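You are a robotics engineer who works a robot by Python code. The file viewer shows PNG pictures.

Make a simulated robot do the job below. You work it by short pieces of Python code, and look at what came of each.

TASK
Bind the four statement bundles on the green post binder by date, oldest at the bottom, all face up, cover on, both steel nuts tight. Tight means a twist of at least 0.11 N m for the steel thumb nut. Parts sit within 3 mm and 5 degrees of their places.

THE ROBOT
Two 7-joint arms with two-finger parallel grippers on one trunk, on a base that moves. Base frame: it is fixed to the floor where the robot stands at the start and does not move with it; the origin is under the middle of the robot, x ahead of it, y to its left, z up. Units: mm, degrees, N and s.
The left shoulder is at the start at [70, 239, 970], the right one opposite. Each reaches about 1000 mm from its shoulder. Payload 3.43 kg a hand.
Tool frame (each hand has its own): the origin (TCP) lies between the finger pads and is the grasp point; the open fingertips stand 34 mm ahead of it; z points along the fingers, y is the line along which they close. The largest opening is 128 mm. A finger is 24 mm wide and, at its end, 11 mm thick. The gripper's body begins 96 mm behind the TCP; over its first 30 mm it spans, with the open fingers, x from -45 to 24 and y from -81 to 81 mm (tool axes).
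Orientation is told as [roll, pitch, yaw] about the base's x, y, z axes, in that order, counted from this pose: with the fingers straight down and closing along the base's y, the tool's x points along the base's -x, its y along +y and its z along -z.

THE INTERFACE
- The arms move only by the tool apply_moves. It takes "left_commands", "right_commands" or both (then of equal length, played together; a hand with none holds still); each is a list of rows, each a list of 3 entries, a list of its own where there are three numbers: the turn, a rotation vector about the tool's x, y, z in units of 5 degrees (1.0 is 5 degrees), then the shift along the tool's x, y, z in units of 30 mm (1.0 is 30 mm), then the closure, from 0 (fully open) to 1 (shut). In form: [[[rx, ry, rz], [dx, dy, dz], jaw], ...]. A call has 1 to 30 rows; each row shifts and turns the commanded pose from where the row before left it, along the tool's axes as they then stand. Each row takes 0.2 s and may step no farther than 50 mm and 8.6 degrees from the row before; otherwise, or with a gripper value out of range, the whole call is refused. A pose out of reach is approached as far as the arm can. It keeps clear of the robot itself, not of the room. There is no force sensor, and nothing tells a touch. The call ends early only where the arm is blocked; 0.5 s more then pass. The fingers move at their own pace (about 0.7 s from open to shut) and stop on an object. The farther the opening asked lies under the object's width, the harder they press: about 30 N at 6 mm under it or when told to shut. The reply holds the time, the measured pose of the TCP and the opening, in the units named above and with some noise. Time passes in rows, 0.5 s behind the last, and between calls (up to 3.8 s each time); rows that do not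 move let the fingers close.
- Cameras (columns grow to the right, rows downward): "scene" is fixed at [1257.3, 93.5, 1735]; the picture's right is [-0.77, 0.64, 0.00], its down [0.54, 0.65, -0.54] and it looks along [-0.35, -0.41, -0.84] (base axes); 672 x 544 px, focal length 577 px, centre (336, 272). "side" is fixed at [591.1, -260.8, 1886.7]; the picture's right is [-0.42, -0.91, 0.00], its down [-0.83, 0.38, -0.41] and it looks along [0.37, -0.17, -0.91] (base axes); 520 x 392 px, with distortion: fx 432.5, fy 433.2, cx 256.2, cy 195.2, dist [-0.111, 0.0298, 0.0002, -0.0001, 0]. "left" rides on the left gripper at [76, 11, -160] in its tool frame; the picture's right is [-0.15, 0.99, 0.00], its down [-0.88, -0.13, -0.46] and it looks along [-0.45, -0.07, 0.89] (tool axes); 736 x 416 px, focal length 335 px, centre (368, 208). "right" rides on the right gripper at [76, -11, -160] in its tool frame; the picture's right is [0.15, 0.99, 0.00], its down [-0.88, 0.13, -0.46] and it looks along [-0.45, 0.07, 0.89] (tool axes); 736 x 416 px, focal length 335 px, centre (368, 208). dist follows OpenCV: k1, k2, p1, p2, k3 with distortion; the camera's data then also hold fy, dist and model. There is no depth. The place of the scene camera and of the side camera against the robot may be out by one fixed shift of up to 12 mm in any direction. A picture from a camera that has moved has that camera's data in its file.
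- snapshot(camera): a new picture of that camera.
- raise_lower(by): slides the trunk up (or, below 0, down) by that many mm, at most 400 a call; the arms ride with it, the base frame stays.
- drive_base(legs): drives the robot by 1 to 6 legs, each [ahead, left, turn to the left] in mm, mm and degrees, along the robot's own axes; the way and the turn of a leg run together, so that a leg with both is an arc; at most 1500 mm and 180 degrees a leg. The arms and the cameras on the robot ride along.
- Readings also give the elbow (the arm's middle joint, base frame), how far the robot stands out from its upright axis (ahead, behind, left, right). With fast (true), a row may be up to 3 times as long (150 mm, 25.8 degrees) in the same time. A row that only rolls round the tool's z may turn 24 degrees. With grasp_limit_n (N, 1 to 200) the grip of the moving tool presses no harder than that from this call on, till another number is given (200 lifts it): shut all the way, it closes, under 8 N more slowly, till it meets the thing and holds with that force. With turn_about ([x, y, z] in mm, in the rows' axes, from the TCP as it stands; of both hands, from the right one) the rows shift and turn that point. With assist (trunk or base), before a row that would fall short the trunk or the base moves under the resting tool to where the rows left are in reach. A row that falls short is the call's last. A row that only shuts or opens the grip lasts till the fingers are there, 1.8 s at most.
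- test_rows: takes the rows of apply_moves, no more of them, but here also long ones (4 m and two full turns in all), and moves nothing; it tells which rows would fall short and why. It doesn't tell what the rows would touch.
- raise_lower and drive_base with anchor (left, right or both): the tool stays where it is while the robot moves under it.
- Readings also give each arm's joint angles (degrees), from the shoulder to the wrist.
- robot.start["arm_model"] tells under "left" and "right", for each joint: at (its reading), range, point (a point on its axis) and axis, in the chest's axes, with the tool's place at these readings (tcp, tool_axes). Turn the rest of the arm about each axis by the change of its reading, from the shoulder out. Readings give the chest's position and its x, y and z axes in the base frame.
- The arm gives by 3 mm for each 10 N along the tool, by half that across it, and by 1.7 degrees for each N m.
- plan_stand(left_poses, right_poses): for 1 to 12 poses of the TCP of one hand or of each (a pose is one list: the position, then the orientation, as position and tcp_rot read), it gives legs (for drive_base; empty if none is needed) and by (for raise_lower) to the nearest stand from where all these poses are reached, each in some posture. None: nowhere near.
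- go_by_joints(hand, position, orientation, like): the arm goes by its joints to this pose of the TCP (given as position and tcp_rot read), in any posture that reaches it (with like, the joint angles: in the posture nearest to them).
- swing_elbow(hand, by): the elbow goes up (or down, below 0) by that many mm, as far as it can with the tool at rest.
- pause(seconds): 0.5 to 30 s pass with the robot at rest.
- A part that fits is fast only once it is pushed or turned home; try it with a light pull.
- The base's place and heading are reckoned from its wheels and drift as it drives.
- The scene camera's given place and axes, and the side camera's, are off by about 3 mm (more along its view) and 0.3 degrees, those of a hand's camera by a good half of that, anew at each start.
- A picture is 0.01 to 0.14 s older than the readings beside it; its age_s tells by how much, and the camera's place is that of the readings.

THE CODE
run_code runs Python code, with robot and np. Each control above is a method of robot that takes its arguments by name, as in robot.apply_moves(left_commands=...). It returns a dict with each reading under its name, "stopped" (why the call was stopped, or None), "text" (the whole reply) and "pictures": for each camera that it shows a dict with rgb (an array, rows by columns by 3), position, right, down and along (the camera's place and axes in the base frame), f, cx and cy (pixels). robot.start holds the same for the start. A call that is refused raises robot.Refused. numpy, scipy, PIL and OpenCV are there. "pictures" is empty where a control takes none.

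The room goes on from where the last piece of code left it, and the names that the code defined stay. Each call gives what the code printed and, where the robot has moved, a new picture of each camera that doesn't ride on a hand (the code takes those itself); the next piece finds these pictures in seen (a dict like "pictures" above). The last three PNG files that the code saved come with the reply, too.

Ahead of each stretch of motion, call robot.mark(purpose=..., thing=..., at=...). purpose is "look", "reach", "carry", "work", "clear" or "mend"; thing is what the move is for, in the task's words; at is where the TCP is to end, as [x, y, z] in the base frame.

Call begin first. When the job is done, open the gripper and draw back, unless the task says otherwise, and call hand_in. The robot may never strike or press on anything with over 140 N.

Request:
begin()

```text
The code runs in /workdir/runs/start0.
time_s: 0.0
left_position: [675.3, -29.5, 1112.3]
left_tcp_rot: [0.0, 0.0, 0.1]
left_width: 127.9
left_joint angles: [122.8, -8.6, -91.9, 27.3, 112.2, -115.1, 40.3]
left_elbow: [422.2, 143.7, 1196.3]
right_position: [394.7, -343.9, 1060.4]
right_tcp_rot: [0.1, 0.0, 0.0]
right_width: 128.0
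right_joint angles: [134.4, 60.5, -88.0, 115.3, -50.2, 115.2, -115.6]
right_elbow: [242.3, -599.1, 1138.8]
trunk travel left (down, up): [-450.0, 490.0]
robot x, y, heading: [3.7, 0.6, 0.2]
stands out: [733.0, 299.0, 306.0, 672.0]
chest position: [3.4, -2.3, 969.0]
chest axes: [[1.0, 0.0, -0.0038], [0.0, 1.0, 0.0019], [0.0038, -0.0019, 1.0]]
at 0 s; pictures: scene, side
```

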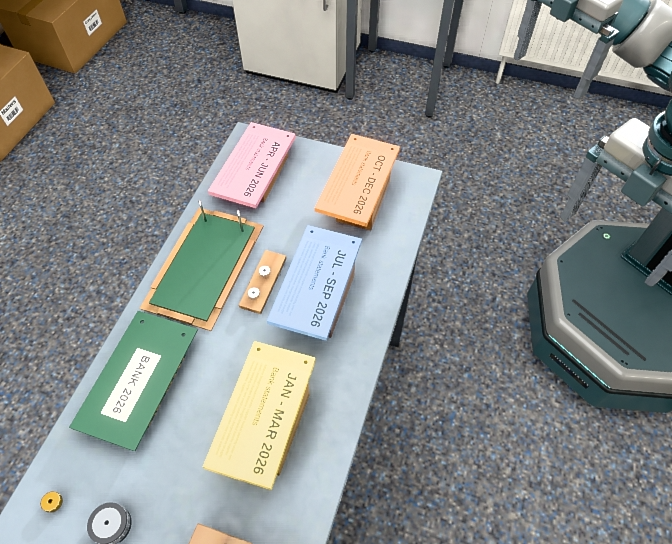

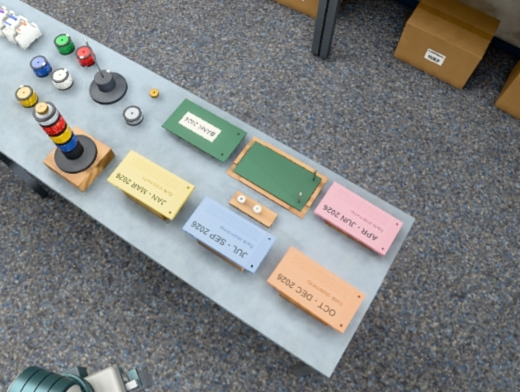

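```python
import numpy as np, cv2, json
from PIL import Image
s=robot.start
print(s.keys())
for k,v in s.items():
    if k not in('pictures',): print(k, v)
for c,p in s['pictures'].items():
    print(c,{k:(v if k!='rgb' else v.shape) for k,v in p.items()})
def save(rgb,name,box=None,sc=1):
    a=rgb
    if box: a=a[box[1]:box[3],box[0]:box[2]]
    a=cv2.resize(np.ascontiguousarray(a),None,fx=sc,fy=sc,interpolation=cv2.INTER_CUBIC)
    Image.fromarray(a).save(name)
P0=s['pictures']
save(P0['scene']['rgb'],'a.png',(50,100,450,500),3)
save(P0['side']['rgb'],'b.png',(90,80,430,350),4)
```

```text
dict_keys(['stopped', 'text', 'time_s', 'left_position', 'left_tcp_rot', 'left_width', 'left_joint angles', 'left_elbow', 'right_position', 'right_tcp_rot', 'right_width', 'right_joint angles', 'right_elbow', 'trunk travel left (down, up)', 'robot x, y, heading', 'stands out', 'chest position', 'chest axes', 'pictures', 'arm_model'])
stopped None
text time_s: 0.0
left_position: [675.3, -29.5, 1112.3]
left_tcp_rot: [0.0, 0.0, 0.1]
left_width: 127.9
left_joint angles: [122.8, -8.6, -91.9, 27.3, 112.2, -115.1, 40.3]
left_elbow: [422.2, 143.7, 1196.3]
right_position: [394.7, -343.9, 1060.4]
right_tcp_rot: [0.1, 0.0, 0.0]
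right_width: 128.0
right_joint angles: [134.4, 60.5, -88.0, 115.3, -50.2, 115.2, -115.6]
right_elbow: [242.3, -599.1, 1138.8]
trunk travel left (down, up): [-450.0, 490.0]
robot x, y, heading: [3.7, 0.6, 0.2]
stands out: [733.0, 299.0, 306.0, 672.0]
chest position: [3.4, -2.3, 969.0]
chest axes: [[1.0, 0.0, -0.0038], [0.0, 1.0, 0.0019], [0.0038, -0.0019, 1.0]]
time_s 0.0
left_position [675.3, -29.5, 1112.3]
left_tcp_rot [0.0, 0.0, 0.1]
left_width 127.9
left_joint angles [122.8, -8.6, -91.9, 27.3, 112.2, -115.1, 40.3]
left_elbow [422.2, 143.7, 1196.3]
right_position [394.7, -343.9, 1060.4]
right_tcp_rot [0.1, 0.0, 0.0]
right_width 128.0
right_joint angles [134.4, 60.5, -88.0, 115.3, -50.2, 115.2, -115.6]
right_elbow [242.3, -599.1, 1138.8]
trunk travel left (down, up) [-450.0, 490.0]
robot x, y, heading [3.7, 0.6, 0.2]
stands out [733.0, 299.0, 306.0, 672.0]
chest position [3.4, -2.3, 969.0]
chest axes [[1.0, 0.0, -0.0038], [0.0, 1.0, 0.0019], [0.0038, -0.0019, 1.0]]
arm_model {'left': {'at': [122.81, -8.57, -91.92, 27.27, 112.16, -115.05, 40.29], 'range': [[-66.0, 170.0], [-23.0, 147.0], [-147.0, 147.0], [2.0, 144.0], [-164.0, 164.0], [-115.0, 115.0], [-172.0, 172.0]], 'point': [[66.4, 165.2, 0.3], [66.4, 241.3, 0.1], [172.9, 222.3, 69.4], [418.1, 145.6, 227.6], [507.7, 109.2, 285.1], [665.2, -24.6, 383.6], [665.5, -24.8, 328.6]], 'axis': [[0.0, -1.0, 0.0019], [-0.545, 0.0016, 0.8384], [-0.8291, 0.148, -0.5392], [0.5489, 0.0316, -0.8353], [-0.6881, 0.5844, -0.4301], [-0.6466, -0.7628, -0.0022], [-0.007, 0.0031, 1.0]], 'slides': [False, False, False, False, False, False, False], 'tcp': [666.8, -25.3, 147.6], 'tool_axes': [[-1.0, -0.0002, -0.007], [-0.0001, 1.0, -0.0031], [0.007, -0.0031, -1.0]]}, 'right': {'at': [134.39, 60.55, -88.02, 115.31, -50.19, 115.18, -115.64], 'range':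 [[-66.0, 170.0], [-23.0, 147.0], [-147.0, 147.0], [2.0, 144.0], [-164.0, 164.0], [-115.0, 115.0], [-172.0, 172.0]], 'point': [[66.4, -161.4, 0.9], [66.4, -237.6, 1.1], [111.3, -349.4, 45.7], [235.7, -594.2, 170.4], [296.2, -525.0, 235.4], [385.1, -337.9, 332.8], [385.5, -338.1, 277.8]], 'axis': [[0.0, -1.0, 0.0019], [0.7023, -0.0014, -0.7119], [0.3501, -0.8701, 0.347], [-0.7233, -0.0157, 0.6904], [0.3884, 0.8173, 0.4255], [-0.9017, 0.4324, -0.0074], [0.0067, -0.0032, -1.0]], 'slides': [False, False, False, False, False, False, False], 'tcp': [386.7, -338.7, 96.8], 'tool_axes': [[-1.0, -0.0003, -0.0067], [-0.0003, 1.0, -0.0032], [0.0067, -0.0032, -1.0]]}}
scene {'position': array([1257.3,   93.5, 1735. ]), 'right': array([-0.7672,  0.6414,  0.    ]), 'down': array([ 0.5402,  0.6463, -0.539 ]), 'along': array([-0.3457, -0.4135, -0.8423]), 'f': 577.1, 'cx': 336.0, 'cy': 272.0, 'age_s': 0.072, 'rgb': (544, 672, 3)}
right {'position': array([ 319.2, -354.2, 1222. ]), 'right': array([-0.1459,  0.9893,  0.0011]), 'down': array([0.8818, 0.1295, 0.4537]), 'along': array([ 0.4487,  0.0671, -0.8911]), 'f': 335.2, 'cx': 368.0, 'cy': 208.0, 'age_s': 0.063, 'rgb': (416, 736, 3)}
left {'position': array([ 600.3,  -19.9, 1272. ]), 'right': array([0.1478, 0.989 , 0.0011]), 'down': array([ 0.8803, -0.1321,  0.4557]), 'along': array([ 0.4507, -0.0665, -0.8902]), 'f': 335.2, 'cx': 368.0, 'cy': 208.0, 'age_s': 0.078, 'rgb': (416, 736, 3)}
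side {'position': array([ 591.1, -260.8, 1886.7]), 'right': array([-0.4197, -0.9076,  0.    ]), 'down': array([-0.8298,  0.3838, -0.4051]), 'along': array([ 0.3677, -0.17  , -0.9143]), 'f': 432.5, 'cx': 256.2, 'cy': 195.2, 'fy': 433.2, 'dist': array([-1.11e-01,  2.98e-02,  2.00e-04, -1.00e-04,  0.00e+00]), 'model': 'radial', 'age_s': 0.095, 'rgb': (392, 520, 3)}
at 0 s; pictures: a.png, b.png
```

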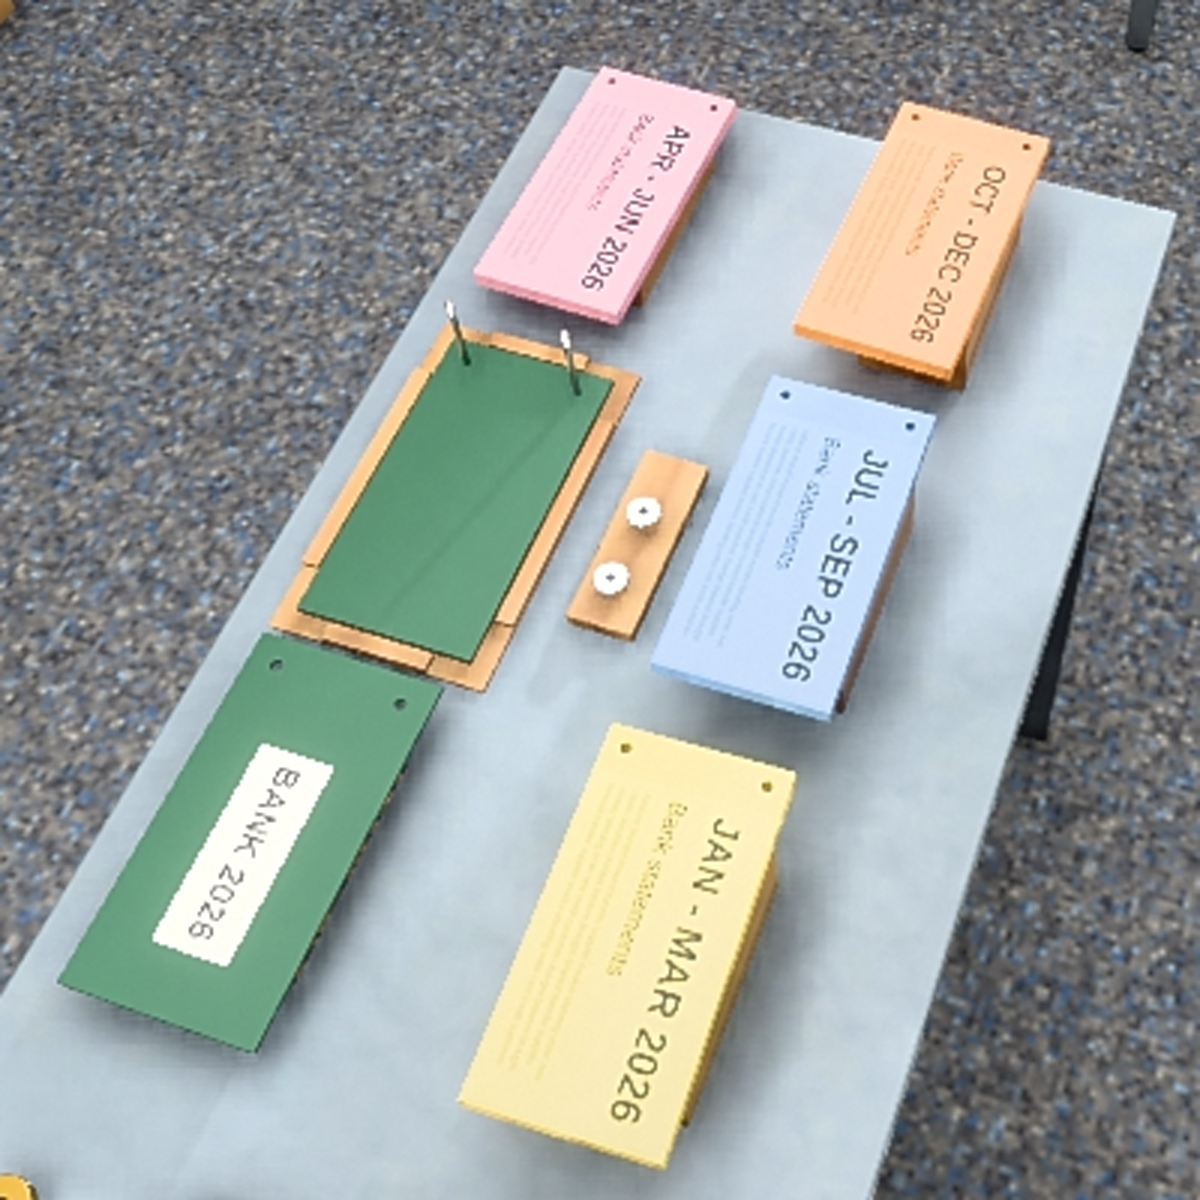

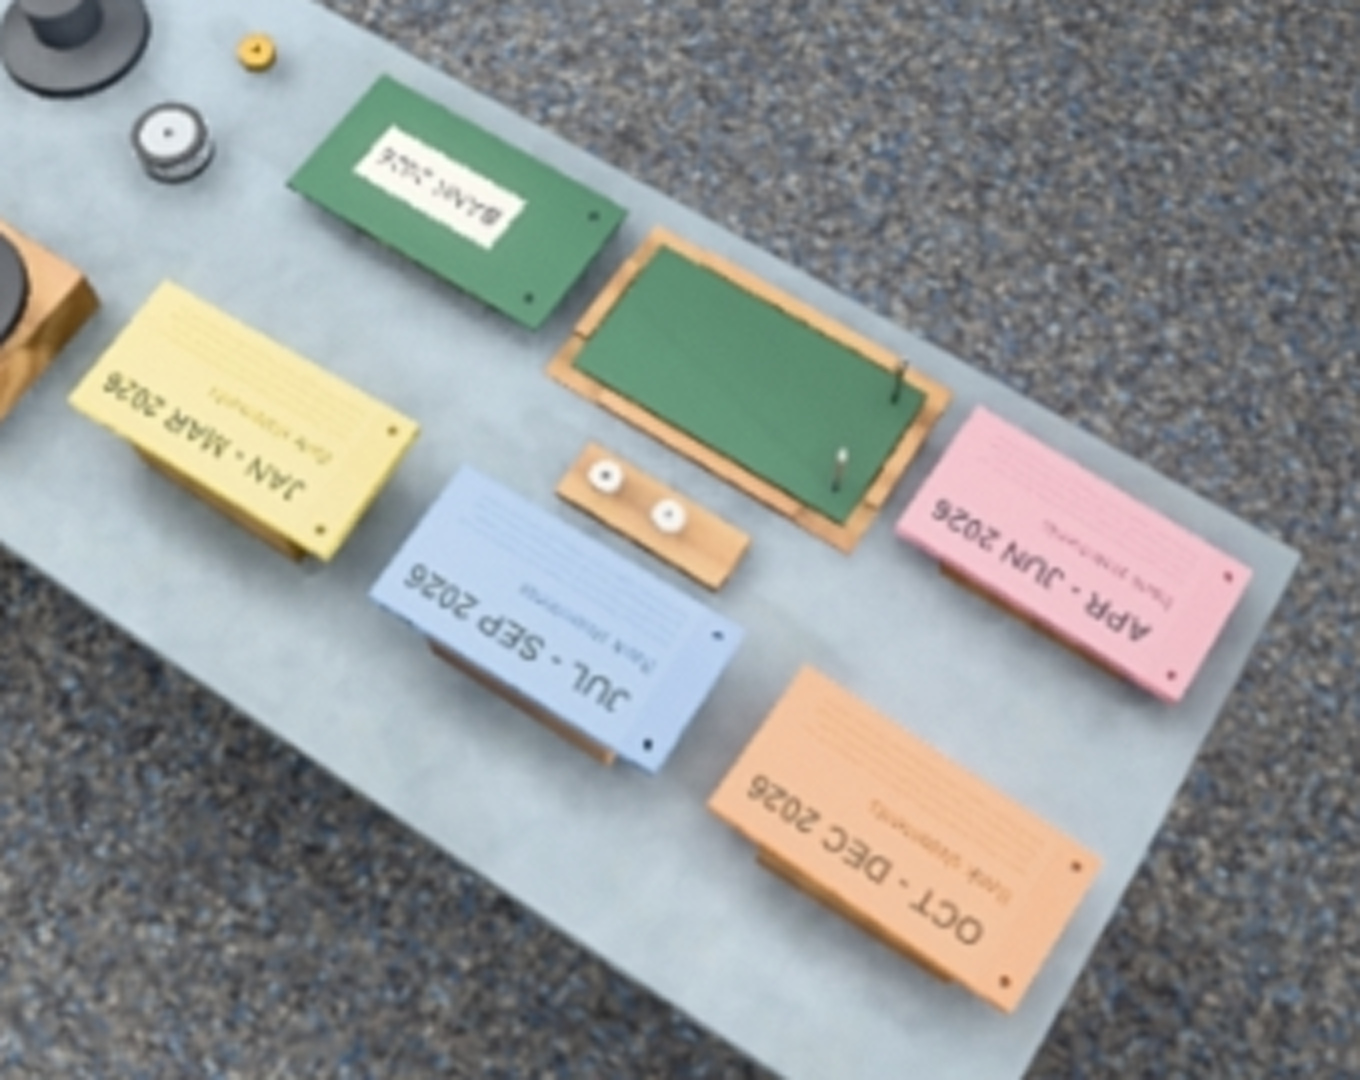

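```python
def ray(p,uv):
    u,v=uv
    if 'dist' in p and p.get('dist') is not None:
        K=np.array([[p['f'],0,p['cx']],[0,p.get('fy',p['f']),p['cy']],[0,0,1.]])
        x,y=cv2.undistortPoints(np.array([[[u,v]]],float),K,np.array(p['dist'],float))[0,0]
    else:
        x,y=(u-p['cx'])/p['f'],(v-p['cy'])/p['f']
    d=np.array(p['along'])+x*np.array(p['right'])+y*np.array(p['down'])
    return np.array(p['position'],float),d/np.linalg.norm(d)
def proj(p,X):
    X=np.atleast_2d(np.array(X,float))-np.array(p['position'])
    c=np.stack([X@p['right'],X@p['down'],X@p['along']],1)
    if 'dist' in p and p.get('dist') is not None:
        K=np.array([[p['f'],0,p['cx']],[0,p.get('fy',p['f']),p['cy']],[0,0,1.]])
        return cv2.projectPoints(c,np.zeros(3),np.zeros(3),K,np.array(p['dist'],float))[0][:,0]
    return np.stack([p['cx']+p['f']*c[:,0]/c[:,2],p['cy']+p['f']*c[:,1]/c[:,2]],1)
def tri(obs):
    A=np.zeros((3,3));b=np.zeros(3);rs=[]
    for p,uv in obs:
        o,d=ray(p,uv);M=np.eye(3)-np.outer(d,d);A+=M;b+=M@o;rs.append((o,M))
    X=np.linalg.solve(A,b)
    return X,[round(float(np.linalg.norm(M@(X-o))),1) for o,M in rs]
def onz(p,uv,z):
    o,d=ray(p,uv);return o+d*(z-o[2])/d[2]
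np.set_printoptions(precision=1,suppress=True)
sa=lambda x,y:(50+(x+.5)/3-.5,100+(y+.5)/3-.5)
sb=lambda x,y:(90+(x+.5)/4-.5,80+(y+.5)/4-.5)
pts={'pink h far':((611,80),(1228,576)),'pink h near':((713,107),(1171,675)),
'or h far':((916,117),(1076,866)),'or h near':((1028,147),(1004,982)),
'bl h far':((785,395),(717,636)),'bl h near':((910,426),(648,744)),
'ye h far':((626,748),(392,430)),'ye h near':((767,787),(320,530)),
'cv h far':((276,664),(594,216)),'cv h near':((400,703),(528,298)),
'post far base':((466,362),(895,403)),'post near base':((576,393),(836,490)),
'post far top':((449,302),(905,358)),'post near top':((564,331),(843,448)),
'nut1':((643,511),(668,514)),'nut2':((610,577),(605,475)),
'ye c1':((613,723),(421,428)),'ye c2':((797,771),(330,558)),'ye c3':((667,1160),(68,402)),'ye c4':((459,1100),(166,281)),
'cv c1':((262,634),(628,211)),'cv c2':((444,688),(537,329)),'cv c3':((257,1050),(287,184)),'cv c4':((58,980),(385,74)),
'bk c2':((613,381),(845,525)),'bk c3':((473,660),(572,366)),'bk c4':((297,608),(664,246)),
'tab1':((563,67),(1300,555)),
'board c2':((641,375),(850,553)),'board c3':((485,690),(547,372)),
'pk c3':((617,315),(895,528)),'pk c4':((474,272),(978,405)),
'or c3':((950,372),(709,800)),'or c4':((793,326),(806,665)),
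'bl c3':((833,710),(370,594)),'bl c4':((651,660),(464,465)),
}
T={}
for k,(a,b) in pts.items():
    X,e=tri([(P0['scene'],sa(*a)),(P0['side'],sb(*b))]);T[k]=X;print(k,X,e)
save(P0['left']['rgb'],'l.png',None,2);save(P0['right']['rgb'],'r.png',None,2)
```

```text
pink h far [ 785.5 -753.6  839.8] [0.2, 0.2]
pink h near [ 744.3 -684.9  838.5] [0.1, 0.1]
or h far [ 662.2 -558.1  873. ] [1.0, 1.0]
or h near [ 622.  -487.5  872.8] [1.1, 1.1]
bl h far [ 880.4 -428.9  871.3] [0.0, 0.0]
bl h near [ 836.3 -361.8  870.9] [0.4, 0.4]
ye h far [1095.9 -297.8  869.6] [0.2, 0.2]
ye h near [1050.7 -230.8  868.1] [0.2, 0.2]
cv h far [1214.4 -492.5  827.7] [1.1, 1.1]
cv h near [1172.  -423.3  828.4] [1.0, 1.0]
post far base [1000.  -625.5  807.8] [1.3, 1.3]
post near base [ 958.4 -557.6  807.7] [0.4, 0.4]
post far top [1000.6 -623.6  873.8] [0.0, 0.0]
post near top [ 958.6 -555.4  876.3] [0.5, 0.5]
nut1 [ 984.2 -443.9  823.8] [0.1, 0.1]
nut2 [1027.8 -417.7  823.6] [0.5, 0.5]
ye c1 [1091.6 -316.2  865.5] [0.7, 0.7]
ye c2 [1031.5 -229.5  864.3] [0.2, 0.2]
ye c3 [1207.1 -109.2  868.5] [0.7, 0.7]
ye c4 [1268.3 -197.5  866.7] [0.8, 0.8]
cv c1 [1210.3 -517.5  824.3] [1.5, 1.5]
cv c2 [1147.4 -418.6  825. ] [0.6, 0.6]
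cv c3 [1335.8 -300.8  825. ] [0.7, 0.7]
cv c4 [1398.4 -401.3  824.1] [1.5, 1.5]
bk c2 [ 933.3 -551.5  806.2] [0.1, 0.1]
bk c3 [1120.8 -433.2  805.8] [0.5, 0.5]
bk c4 [1183.7 -533.6  804.1] [1.2, 1.2]
tab1 [ 784.6 -826.1  800.1] [0.5, 0.5]
board c2 [ 914.8 -546.   802.9] [0.3, 0.3]
board c3 [1126.  -415.4  800.1] [0.4, 0.4]
pk c3 [ 909.  -573.4  835.3] [0.9, 0.9]
pk c4 [ 962.8 -664.6  838.2] [0.0, 0.0]
or c3 [ 789.7 -379.4  869.4] [1.8, 1.8]
or c4 [ 841.2 -470.6  868.5] [0.4, 0.4]
bl c3 [ 995.3 -243.6  870.8] [0.9, 0.9]
bl c4 [1053.2 -331.7  870.6] [1.0, 1.0]
at 0 s; pictures: l.png, r.png
```

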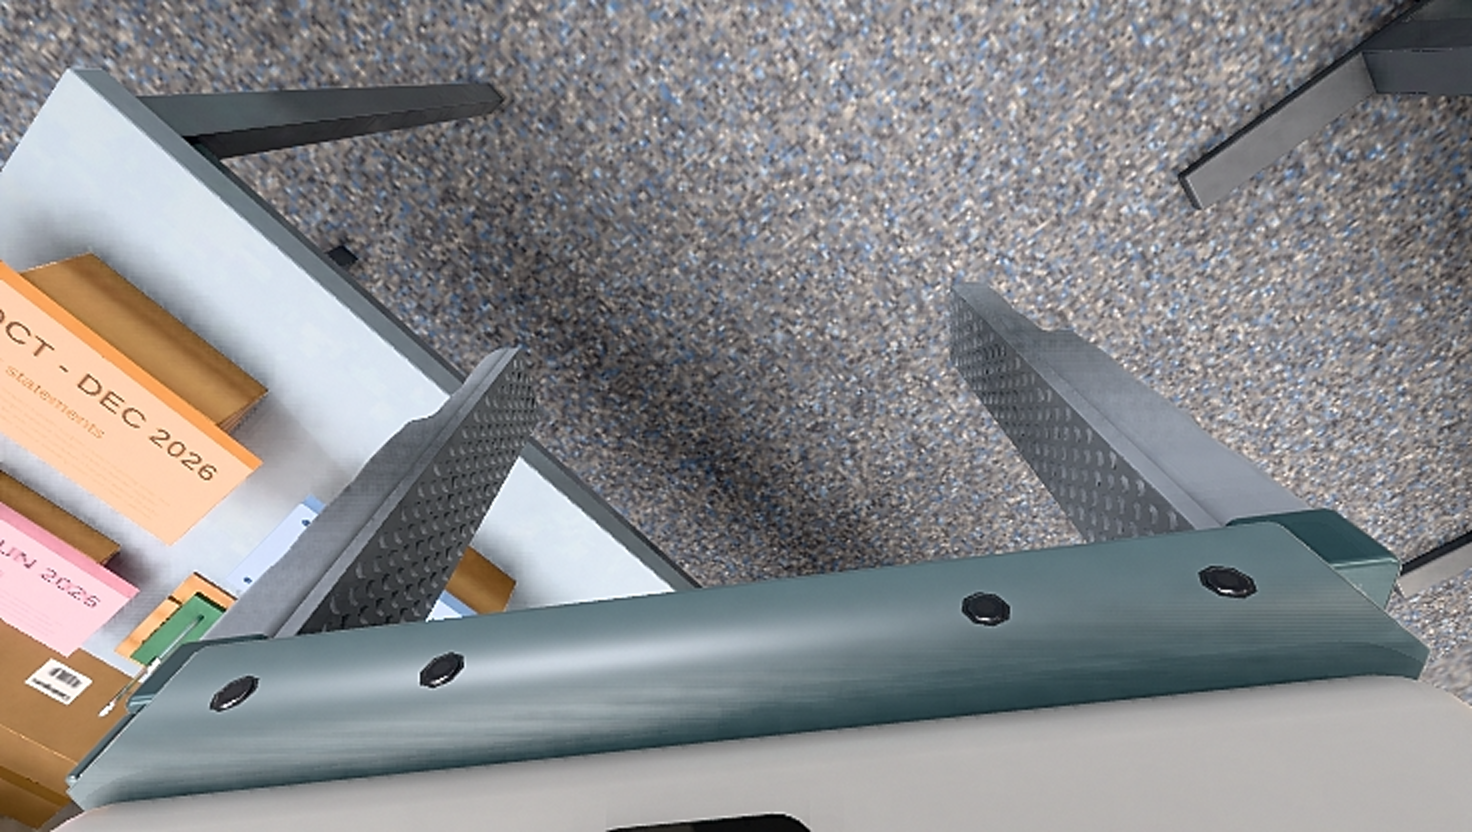

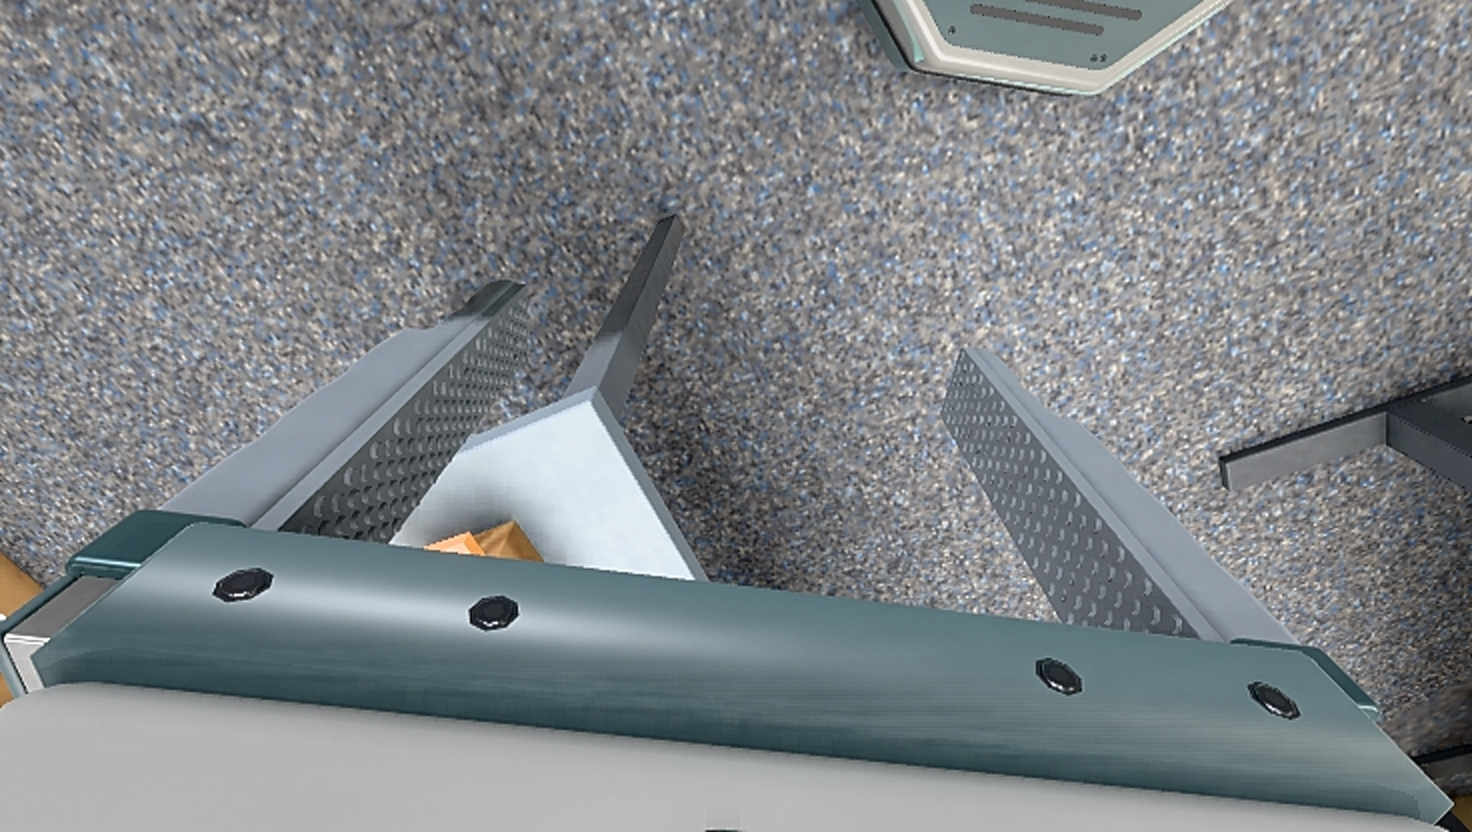

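```python
th=np.radians(32.3);U=np.array([np.cos(th),np.sin(th),0]);V=np.array([np.sin(th),-np.cos(th),0]);Z=np.array([0,0,1.])
uv=lambda X:np.array([X@U,X@V,X[2]])
W=lambda u,v,z:u*U+v*V+z*Z
for k,X in T.items(): print(k,uv(X))
sc,sd=P0['scene'],P0['side']
print('table',uv(onz(sc,(442,171),798)),uv(onz(sc,(328,543),798)),uv(onz(sd,(329,377),798)),uv(onz(sd,(0,152),798)),uv(onz(sd,(415,218),798)))
for n,q in {'legA':(350,97),'legB':(430,117),'legC':(372,50),'cab1':(244,75),'cab2':(338,92),'tableleg':(395,345),'box':(54,100),'rad':(500,82),'wall':(670,122),'basefront':(531,345),'base2':(570,405),'base3':(535,300)}.items(): print(n,uv(onz(sc,q,0)),onz(sc,q,0))
print('leg',uv(onz(P0['left'],(251,48),0)),uv(onz(P0['right'],(336,107),0)))
print('leg2 side',uv(onz(sd,(42,195),0)), 'other', onz(P0['left'],(597,95),0))
save(P0['scene']['rgb'],'a.png',None,2);save(P0['side']['rgb'],'b.png',None,2)
save(P0['scene']['rgb'],'c.png',(180,185,300,325),8)
```

```text
pink h far [ 261.3 1056.7  839.8]
pink h near [263.2 976.6 838.5]
or h far [261.6 825.6 873. ]
or h near [265.3 744.4 872.8]
bl h far [515.  833.  871.3]
bl h near [513.6 752.7 870.9]
ye h far [767.2 837.4 869.6]
ye h near [764.7 756.5 868.1]
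cv h far [ 763.4 1065.2  827.7]
cv h near [764.4 984.  828.4]
post far base [ 511.  1063.1  807.8]
post near base [512.1 983.4 807.7]
post far top [ 512.5 1061.8  873.8]
post near top [513.5 981.7 876.3]
nut1 [594.7 901.1 823.8]
nut2 [645.5 902.3 823.6]
ye c1 [753.8 850.5 865.5]
ye c2 [749.3 745.2 864.3]
ye c3 [962.  737.3 868.5]
ye c4 [966.5 844.7 866.7]
cv c1 [ 746.5 1084.1  824.3]
cv c2 [746.1 966.9 825. ]
cv c3 [968.4 968.  825. ]
cv c4 [ 967.6 1086.5  824.1]
bk c2 [494.2 964.8 806.2]
bk c3 [715.9 965.  805.8]
bk c4 [ 715.4 1083.6  804.1]
tab1 [ 221.8 1117.5  800.1]
board c2 [481.5 950.3 802.9]
board c3 [729.8 952.9 800.1]
pk c3 [461.9 970.3 835.3]
pk c4 [ 458.7 1076.2  838.2]
or c3 [464.8 742.7 869.4]
or c4 [459.6 847.2 868.5]
bl c3 [711.2 737.7 870.8]
bl c4 [713.  843.2 870.6]
table [223.7 636.7 798. ] [999.5 641.6 798. ] [222.6 640.5 798. ] [1345.   642.9  798. ] [ 221.1 1119.7  798. ]
legA [-839.3 1154.6   -0. ] [  -92.5 -1424.4    -0. ]
legB [-823.3  789.1    0. ] [ -274.3 -1106.9     0. ]
legC [-1184.6  1151.6     0. ] [ -385.9 -1606.4     0. ]
cab1 [-832.8 1658.9    0. ] [  182.5 -1847.2     0. ]
cab2 [-854.3 1215.2    0. ] [  -72.8 -1483.7     0. ]
tableleg [268.6 659.2   0. ] [ 579.3 -413.7    0. ]
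box [-421.5 2391.9    0. ] [  921.8 -2247.      0. ]
rad [-1142.2   538.1    -0. ] [ -677.9 -1065.2    -0. ]
wall [-1107.5  -196.1     0. ] [-1040.9  -426.      0. ]
basefront [131.3 231.7   0. ] [ 234.8 -125.7    0. ]
base2 [300.8  89.    0. ] [301.8  85.5   0. ]
base3 [-45.4 241.2   0. ] [  90.5 -228.1    0. ]
leg [262.5 663.    0. ] [236.3 661.7   0. ]
leg2 side [1696.7  669.2   -0. ] other [911.2 777.3   0. ]
at 0 s; pictures: a.png, b.png, c.png
```

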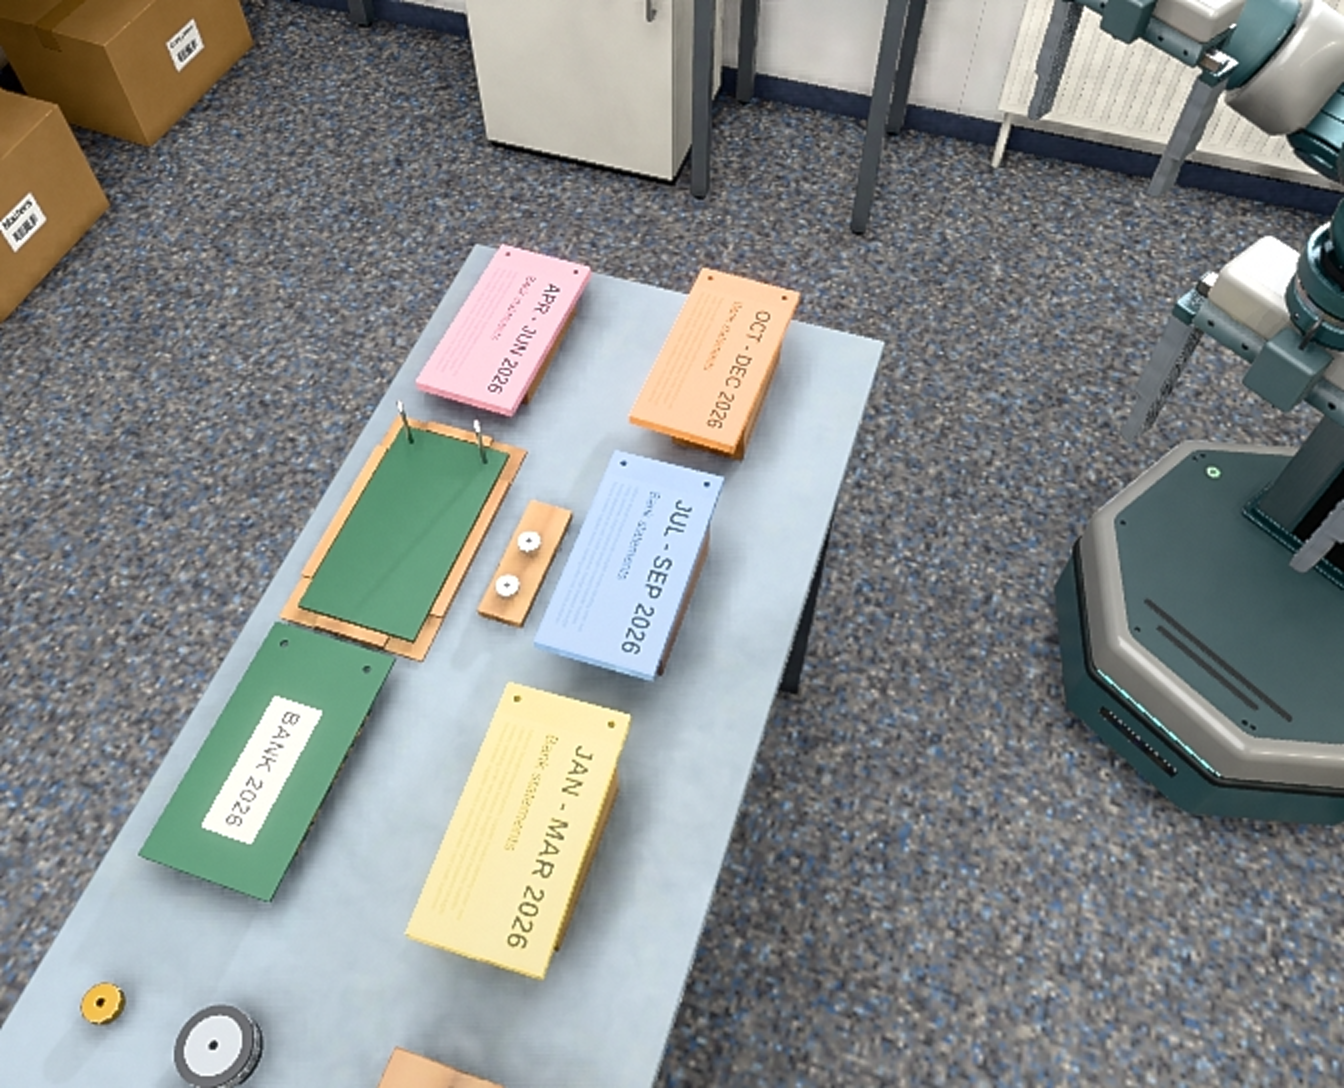

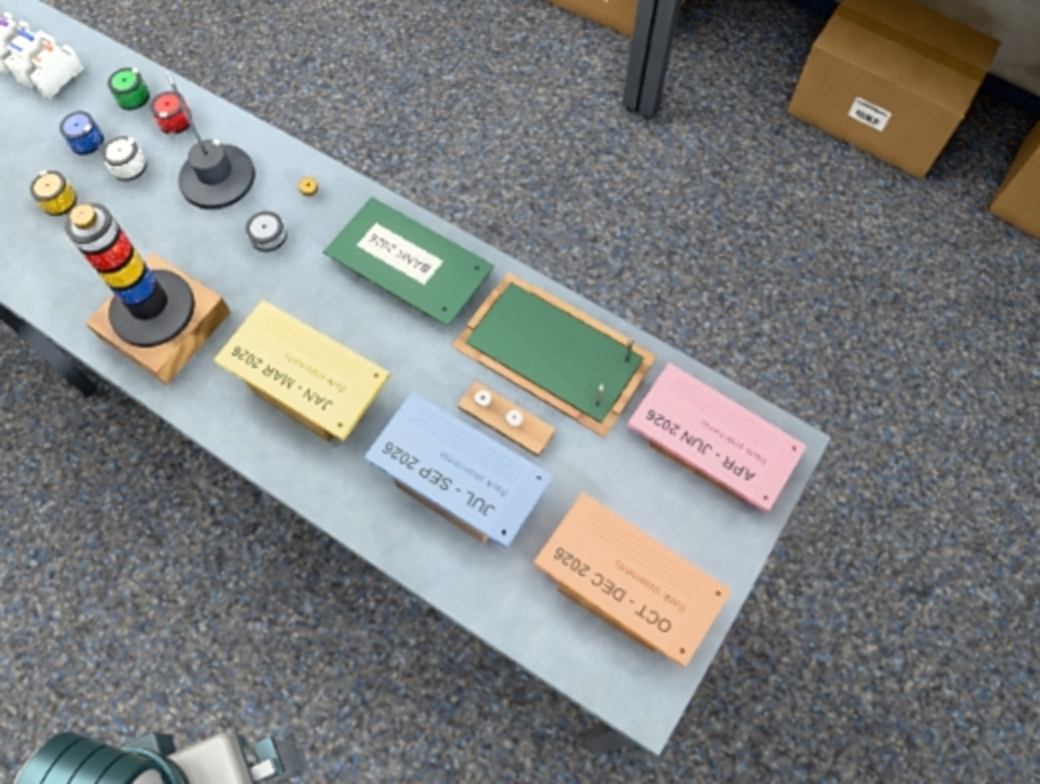

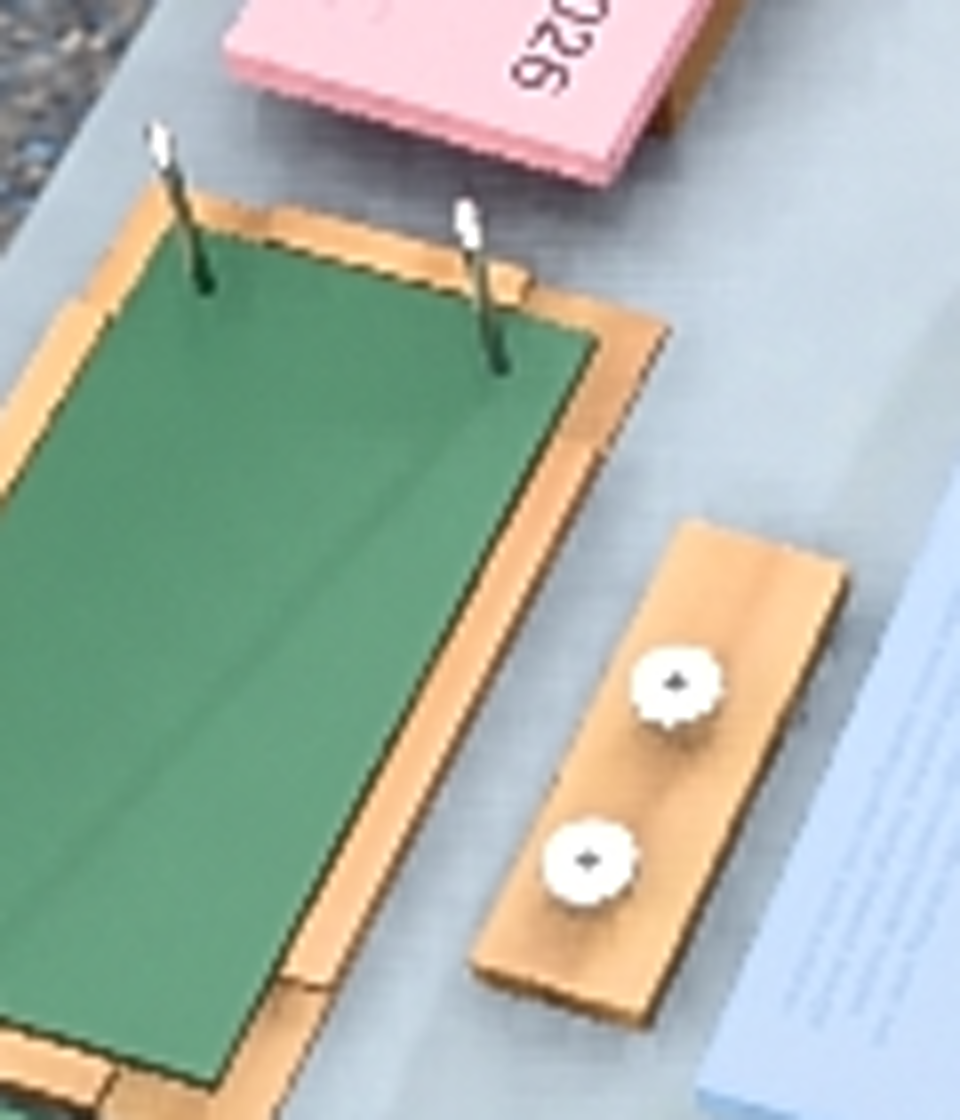

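```python
from scipy.spatial.transform import Rotation as Rot
from scipy.optimize import least_squares
AM=s['arm_model']
R0=np.diag([-1.,1,-1])
def Rtool(rpy): return Rot.from_euler('xyz',rpy,degrees=True).as_matrix()@R0
def rpy_of(R): return Rot.from_matrix(R@R0.T).as_euler('xyz',degrees=True)
def fk(h,q):
    m=AM[h];R=np.eye(3);t=np.zeros(3);pts=[]
    for i in range(7):
        a=np.array(m['axis'][i]);a=a/np.linalg.norm(a);p=np.array(m['point'][i])
        pts.append(R@p+t)
        Ri=Rot.from_rotvec(a*np.radians(q[i]-m['at'][i])).as_matrix()
        t=R@(p-Ri@p)+t;R=R@Ri
    return R@np.array(m['tcp'])+t,R@np.array(m['tool_axes']).T,pts
def ik(h,p,R,q0):
    rg=np.array(AM[h]['range'])
    def f(q):
        a,b,_=fk(h,q)
        return np.r_[a-p,200*Rot.from_matrix(b@R.T).as_rotvec(),0.003*(q-q0)]
    r=least_squares(f,np.clip(q0,rg[:,0]+1,rg[:,1]-1),bounds=(rg[:,0],rg[:,1]))
    return r.x,np.linalg.norm(r.fun[:6])
targets=[(830,795,900),(575,1023,935),(575,1023,838),(325,1017,868),(580,793,900),(328,785,900),(830,1025,852),(830,1025,935),(512,1063,880)]
def trial(h,u,v,head,dz,verbose=True):
    Rb=Rot.from_euler('z',head,degrees=True).as_matrix();c=W(u,v,969+dz)
    q=np.array(s[h+'_joint angles'],float)
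    for t in targets:
        q,e=ik(h,Rb.T@(W(*t)-c),Rb.T@Rtool([0,0,32.3]),q)
        el=Rb@fk(h,q)[2][3]+c
        print(t,q,round(e,1),'elbow',uv(el))
for a in [('left',330,290,-57.7,120),('left',350,320,-57.7,60),('right',810,300,-57.7,120)]:
    print(a);trial(*a)
print(robot.plan_stand(left_poses=[list(W(*t))+[0,0,32.3] for t in targets]))
```

```text
('left', 330, 290, -57.7, 120)
(830, 795, 900) [ 109.1   75.2 -106.1  107.3   95.3  -91.2  121.4] 0.0 elbow [ 977.6  491.1 1126. ]
(575, 1023, 935) [ 102.3   29.6 -101.1   68.3  101.8  -89.6  127.6] 0.0 elbow [ 755.1  737.  1166.5]
(575, 1023, 838) [  95.1   30.  -103.1   69.8   97.9  -81.9  128.7] 0.0 elbow [ 758.3  742.2 1117.1]
(325, 1017, 868) [  95.9    3.9 -100.9   56.8  100.8  -84.7  141.8] 0.0 elbow [ 568.9  784.2 1128.7]
(580, 793, 900) [ 104.6   50.7 -101.3  121.3   98.   -85.5  159.3] 0.0 elbow [ 882.8  644.2 1157.9]
(328, 785, 900) [ 124.9    7.8 -125.5  110.6  118.7  -54.3  172. ] 0.0 elbow [ 603.6  717.4 1319.8]
(830, 1025, 852) [ 105.3   39.7 -130.2   52.1  118.7  -74.8   94.3] 0.0 elbow [ 826.   694.9 1160.9]
(830, 1025, 935) [ 111.7   38.9 -129.9   50.1  119.5  -82.4   93.3] 0.0 elbow [ 820.8  688.3 1199.5]
(512, 1063, 880) [ 106.3   14.7 -127.1   55.1  122.8  -74.4  120.5] 0.0 elbow [ 655.1  765.7 1189.5]
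('left', 350, 320, -57.7, 60)
(830, 795, 900) [ 115.4   76.4 -103.   112.5  100.   -98.8  126.2] 0.0 elbow [1000.2  508.6 1078.8]
(575, 1023, 935) [107.3  30.3 -99.3  74.  104.5 -93.9 132.9] 0.0 elbow [ 780.1  756.1 1139.7]
(575, 1023, 838) [ 100.3   31.7 -101.7   77.9   99.9  -86.   134.9] 0.0 elbow [ 789.6  762.4 1091.6]
(325, 1017, 868) [101.    4.3 -99.   62.8 103.6 -88.1 147.4] 0.0 elbow [ 591.3  808.8 1107.6]
(580, 793, 900) [110.6  49.4 -97.8 124.7 105.6 -89.2 164.3] 0.0 elbow [ 895.6  671.7 1132.1]
(328, 785, 900) [ 131.4    6.9 -121.2  111.7  126.   -57.4  172. ] 0.0 elbow [ 615.3  718.1 1301.2]
(830, 1025, 852) [ 115.4   42.7 -133.8   64.2  118.5  -76.5  100.9] 0.0 elbow [ 864.5  694.7 1151.2]
(830, 1025, 935) [ 121.    40.9 -132.8   60.1  120.3  -84.7   98.9] 0.0 elbow [ 854.2  688.1 1185.5]
(512, 1063, 880) [ 113.9   15.5 -128.2   63.4  125.7  -75.5  125.2] 0.0 elbow [ 681.1  777.8 1181.9]
('right', 810, 300, -57.7, 120)
(830, 795, 900) [  87.1   14.1  -79.5  110.4  -90.   100.4 -172. ] 9.1 elbow [ 498.9  789.4 1076.7]
(575, 1023, 935) [ 129.3   23.8 -147.   107.9 -100.2   41.  -172. ] 125.0 elbow [ 416.3  691.4 1323.5]
(575, 1023, 838) [ 119.3   23.6 -147.   104.1 -105.3   38.9 -172. ] 107.8 elbow [ 417.3  727.4 1263.6]
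(325, 1017, 868) [ 119.7   48.3 -147.   104.9 -125.3   47.9 -172. ] 165.2 elbow [ 264.6  638.4 1215.7]
(580, 793, 900) [ 136.8   29.8 -147.   135.3  -93.2   46.5 -172. ] 57.1 elbow [ 375.3  645.6 1350.2]
(328, 785, 900) [ 134.    59.4 -147.   137.  -110.9   78.1 -172. ] 143.1 elbow [ 212.9  552.3 1233.8]
(830, 1025, 852) [ 111.3    4.7 -127.6   89.2  -90.    50.9 -172. ] 96.2 elbow [ 563.2  772.8 1228.9]
(830, 1025, 935) [ 111.     9.4 -113.1   89.1  -90.    65.9 -172. ] 106.5 elbow [ 532.3  769.6 1232.6]
(512, 1063, 880) [ 121.1   28.9 -147.   101.6 -110.    40.2 -172. ] 134.8 elbow [ 381.   708.  1266.6]
{'stopped': None, 'text': 'legs: [[525.0, -75.0, 0.0], [0.0, 0.0, -90.0]]\nby: 0.0', 'legs': [[525.0, -75.0, 0.0], [0.0, 0.0, -90.0]], 'by': 0.0, 'pictures': {}}
at 0 s; pictures: scene, side
```

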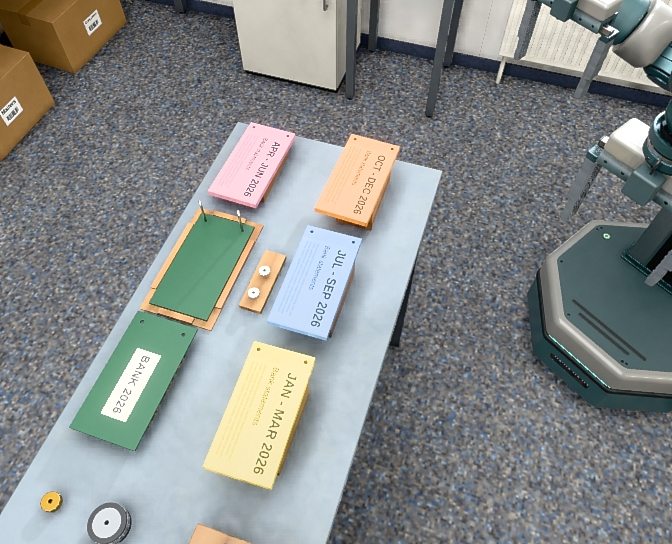

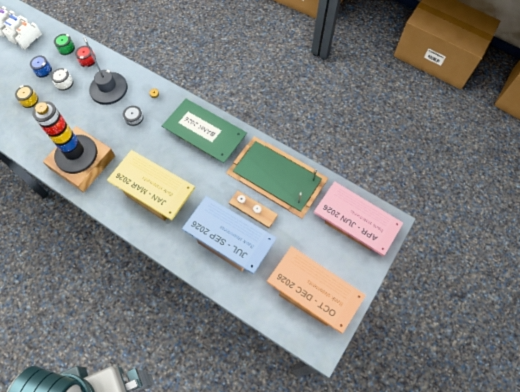

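```python
for a in [('left',270,290,-57.7,150),('left',270,280,-66,150),('left',240,290,-66,200)]:
    print(a);trial(*a)
# stack light
X,e=tri([(P0['scene'],(198,524)),(P0['side'],(114,153))]);print(uv(X),e)
for z in (1000,1050,1100,1150): print(z,uv(onz(sd,(43,107),z)))
print(uv(onz(sd,(76,154),860)))
```

```text
('left', 270, 290, -57.7, 150)
(830, 795, 900) [ 106.7   78.4 -107.5  100.8   93.   -88.5  111.8] 0.0 elbow [ 924.8  470.6 1142.8]
(575, 1023, 935) [ 100.4   34.6 -102.4   68.3  100.3  -87.5  122.5] 0.0 elbow [ 728.6  722.  1179.9]
(575, 1023, 838) [  92.9   34.5 -104.2   68.4   97.   -79.5  122.9] 0.0 elbow [ 728.2  727.1 1131.1]
(325, 1017, 868) [  94.4   11.3 -102.4   63.5   99.2  -81.9  141. ] 0.0 elbow [ 564.2  781.9 1146.2]
(580, 793, 900) [ 102.3   58.3 -103.4  120.7   94.3  -84.5  151.5] 0.0 elbow [ 859.   604.4 1165.9]
(328, 785, 900) [ 123.8   14.  -130.4  116.1  112.4  -51.1  172. ] 0.0 elbow [ 590.9  717.7 1337.6]
(830, 1025, 852) [  99.1   40.1 -127.8   40.3  119.5  -75.9   84.1] 0.0 elbow [ 767.5  699.5 1154.4]
(830, 1025, 935) [ 106.1   39.7 -128.1   39.6  119.2  -83.    83.8] 0.0 elbow [ 765.5  694.1 1196.2]
(512, 1063, 880) [ 104.1   20.1 -127.3   56.3  120.3  -72.5  116.9] 0.0 elbow [ 634.3  759.7 1201.7]
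('left', 270, 280, -66, 150)
(830, 795, 900) [ 108.7   90.7 -105.9  103.3   90.3  -93.   110.9] 0.0 elbow [ 919.5  469.5 1118.2]
(575, 1023, 935) [ 101.    47.1 -101.7   75.    98.2  -88.8  125.3] 0.0 elbow [ 743.3  729.9 1173.5]
(575, 1023, 838) [  93.2   47.  -103.5   75.1   95.   -80.   125.7] 0.0 elbow [ 742.4  734.6 1129.5]
(325, 1017, 868) [  94.5   23.6 -101.7   71.8   97.2  -82.2  145.5] 0.0 elbow [ 581.9  801.3 1145.8]
(580, 793, 900) [ 101.4   70.3 -101.1  124.7   93.1  -87.7  152.3] 0.0 elbow [ 862.7  607.9 1147.4]
(328, 785, 900) [ 130.9   17.7 -142.3  121.2  115.   -43.2  172. ] 0.0 elbow [ 562.1  722.3 1371.7]
(830, 1025, 852) [ 106.9   51.2 -140.2   48.6  123.7  -71.4   85.3] 0.0 elbow [ 776.1  703.7 1178.2]
(830, 1025, 935) [ 114.9   50.7 -140.9   48.   122.6  -79.1   85.3] 0.0 elbow [ 775.4  694.6 1217.4]
(512, 1063, 880) [ 110.7   29.6 -138.7   64.8  125.2  -66.6  118. ] 0.0 elbow [ 637.1  771.3 1232.5]
('left', 240, 290, -66, 200)
(830, 795, 900) [ 105.3   93.  -109.7  100.7   88.3  -86.1  106.2] 0.0 elbow [ 892.5  463.6 1160. ]
(575, 1023, 935) [  98.5   50.5 -104.9   77.1   97.2  -83.4  123.8] 0.0 elbow [ 734.2  726.8 1205.4]
(575, 1023, 838) [  90.2   49.4 -106.6   75.2   94.4  -74.5  123.5] 0.0 elbow [ 727.1  734.1 1161.6]
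(325, 1017, 868) [  92.1   27.3 -105.    75.8   95.4  -77.1  145.9] 0.0 elbow [ 578.9  805.9 1176.2]
(580, 793, 900) [  97.9   74.5 -105.3  125.1   87.4  -82.7  148.8] 0.0 elbow [ 848.4  592.3 1180.2]
(328, 785, 900) [ 126.8   19.4 -147.   122.8  109.4  -39.   172. ] 9.0 elbow [ 544.4  749.  1393.7]
(830, 1025, 852) [ 100.    52.3 -138.    44.1  124.9  -68.5   80.6] 0.0 elbow [ 751.1  713.8 1193.9]
(830, 1025, 935) [ 109.6   53.1 -139.6   46.3  122.4  -75.5   82.1] 0.0 elbow [ 757.2  701.8 1238.2]
(512, 1063, 880) [ 107.4   32.8 -139.3   67.   122.4  -62.2  117.6] 0.0 elbow [ 629.4  779.3 1257.5]
[1035.8  829.2  811.1] [3.5, 3.5]
1000 [1163.8  777.3 1000. ]
1050 [1118.5  763.8 1050. ]
1100 [1073.2  750.2 1100. ]
1150 [1027.8  736.6 1150. ]
[1093.8  752.1  860. ]
at 0 s; pictures: none, as the robot has not moved
```

```python
def ikm(h,p,R,q0):
    rg=np.array(AM[h]['range']);mid=rg.mean(1)
    def f(q):
        a,b,_=fk(h,q)
        mg=np.minimum(q-rg[:,0],rg[:,1]-q)
        return np.r_[a-p,200*Rot.from_matrix(b@R.T).as_rotvec(),0.03*np.maximum(0,35-mg)]
    r=least_squares(f,np.clip(q0,rg[:,0]+1,rg[:,1]-1),bounds=(rg[:,0],rg[:,1]),max_nfev=60)
    q=r.x
    return q,np.linalg.norm(r.fun[:6]),np.minimum(q-rg[:,0],rg[:,1]-q).min()
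res=[]
for u in (190,230,270,310):
  for v in (270,300):
    for head in (-48,-58):
      for dz in (60,150):
        Rb=Rot.from_euler('z',head,degrees=True).as_matrix();c=W(u,v,969+dz);ms=[]
        for t,q0 in [((328,785,900),[120,14,-125,116,112,-51,165]),((830,1025,935),[106,39,-110,39,110,-83,90]),((830,1025,852),[106,39,-110,39,110,-83,90]),((325,1017,940),[94,11,-102,63,99,-81,141])]:
            q,e,m=ikm('left',Rb.T@(W(*t)-c),Rb.T@Rtool([0,0,32.3]),np.array(q0,float));ms.append(round(m if e<1 else -e,1))
        res.append((min(ms),u,v,head,dz,ms))
for r in sorted(res,reverse=True)[:14]: print(r)
```

```text
(np.float64(11.9), 310, 270, -58, 60, [np.float64(11.9), np.float64(19.9), np.float64(27.5), np.float64(23.6)])
(np.float64(11.0), 270, 300, -58, 60, [np.float64(11.0), np.float64(20.6), np.float64(27.8), np.float64(28.6)])
(np.float64(10.5), 310, 300, -48, 60, [np.float64(13.8), np.float64(18.9), np.float64(27.2), np.float64(10.5)])
(np.float64(9.9), 310, 300, -58, 60, [np.float64(9.9), np.float64(22.0), np.float64(28.8), np.float64(27.6)])
(np.float64(9.2), 230, 300, -58, 60, [np.float64(9.2), np.float64(18.3), np.float64(26.4), np.float64(30.3)])
(np.float64(7.6), 310, 300, -48, 150, [np.float64(7.6), np.float64(27.8), np.float64(31.7), np.float64(13.4)])
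(np.float64(7.0), 270, 300, -48, 150, [np.float64(7.0), np.float64(10.5), np.float64(14.0), np.float64(18.7)])
(np.float64(6.8), 310, 300, -58, 150, [np.float64(6.8), np.float64(29.4), np.float64(35.4), np.float64(29.4)])
(np.float64(4.4), 310, 270, -58, 150, [np.float64(4.4), np.float64(28.0), np.float64(34.5), np.float64(26.0)])
(np.float64(4.4), 270, 300, -58, 150, [np.float64(4.4), np.float64(28.4), np.float64(35.0), np.float64(31.7)])
(np.float64(2.0), 270, 270, -58, 150, [np.float64(2.0), np.float64(24.8), np.float64(25.9), np.float64(30.8)])
(np.float64(0.0), 230, 300, -58, 150, [np.float64(0.0), np.float64(27.0), np.float64(33.0), np.float64(33.1)])
(np.float64(-1.9), 190, 300, -58, 150, [np.float64(0.0), np.float64(-1.9), np.float64(-1.2), np.float64(34.9)])
(np.float64(-2.1), 270, 270, -58, 60, [np.float64(12.0), np.float64(-2.1), np.float64(24.2), np.float64(27.4)])
at 0 s; pictures: none, as the robot has not moved
```

```python
tgt=W(290,285,0)[:2]-np.array([3.7,0.6]);t=np.radians(-57.2)
a=Rot.from_euler('z',-t/2-np.radians(0.2)).as_matrix()[:2,:2]@tgt/(np.sin(t/2)/(t/2))
print(a)
robot.mark(purpose='reach',thing='the statement bundles and the post binder',at=[float(x) for x in W(270,955,1112)])
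r=robot.drive_base(legs=[[float(a[0]),float(a[1]),-57.2]])
print(r['text']);last=r
L1=robot.snapshot(camera='left');print(L1['text'])
save(L1['pictures']['left']['rgb'],'l.png',None,2)
```

```text
[404.1 115.9]
time_s: 3.0
left_position: [741.3, -658.7, 1112.8]
left_tcp_rot: [0.1, 0.0, -56.1]
left_width: 127.9
left_joint angles: [122.9, -8.5, -91.9, 27.4, 112.2, -115.1, 40.4]
left_elbow: [745.4, -354.9, 1196.0]
right_position: [324.8, -600.3, 1062.4]
right_tcp_rot: [0.0, 0.0, -56.0]
right_width: 128.0
right_joint angles: [134.4, 60.6, -88.0, 115.3, -50.1, 115.2, -115.6]
right_elbow: [29.4, -612.9, 1136.0]
trunk travel left (down, up): [-450.0, 490.0]
robot x, y, heading: [389.3, -79.9, -56.1]
stands out: [732.0, 299.0, 306.0, 672.0]
chest position: [389.2, -86.4, 968.8]
chest axes: [[0.5573, -0.8303, -0.0029], [0.8303, 0.5573, 0.0015], [0.0003, -0.0033, 1.0]]
taken
at 3 s; pictures: scene, side, l.png
```

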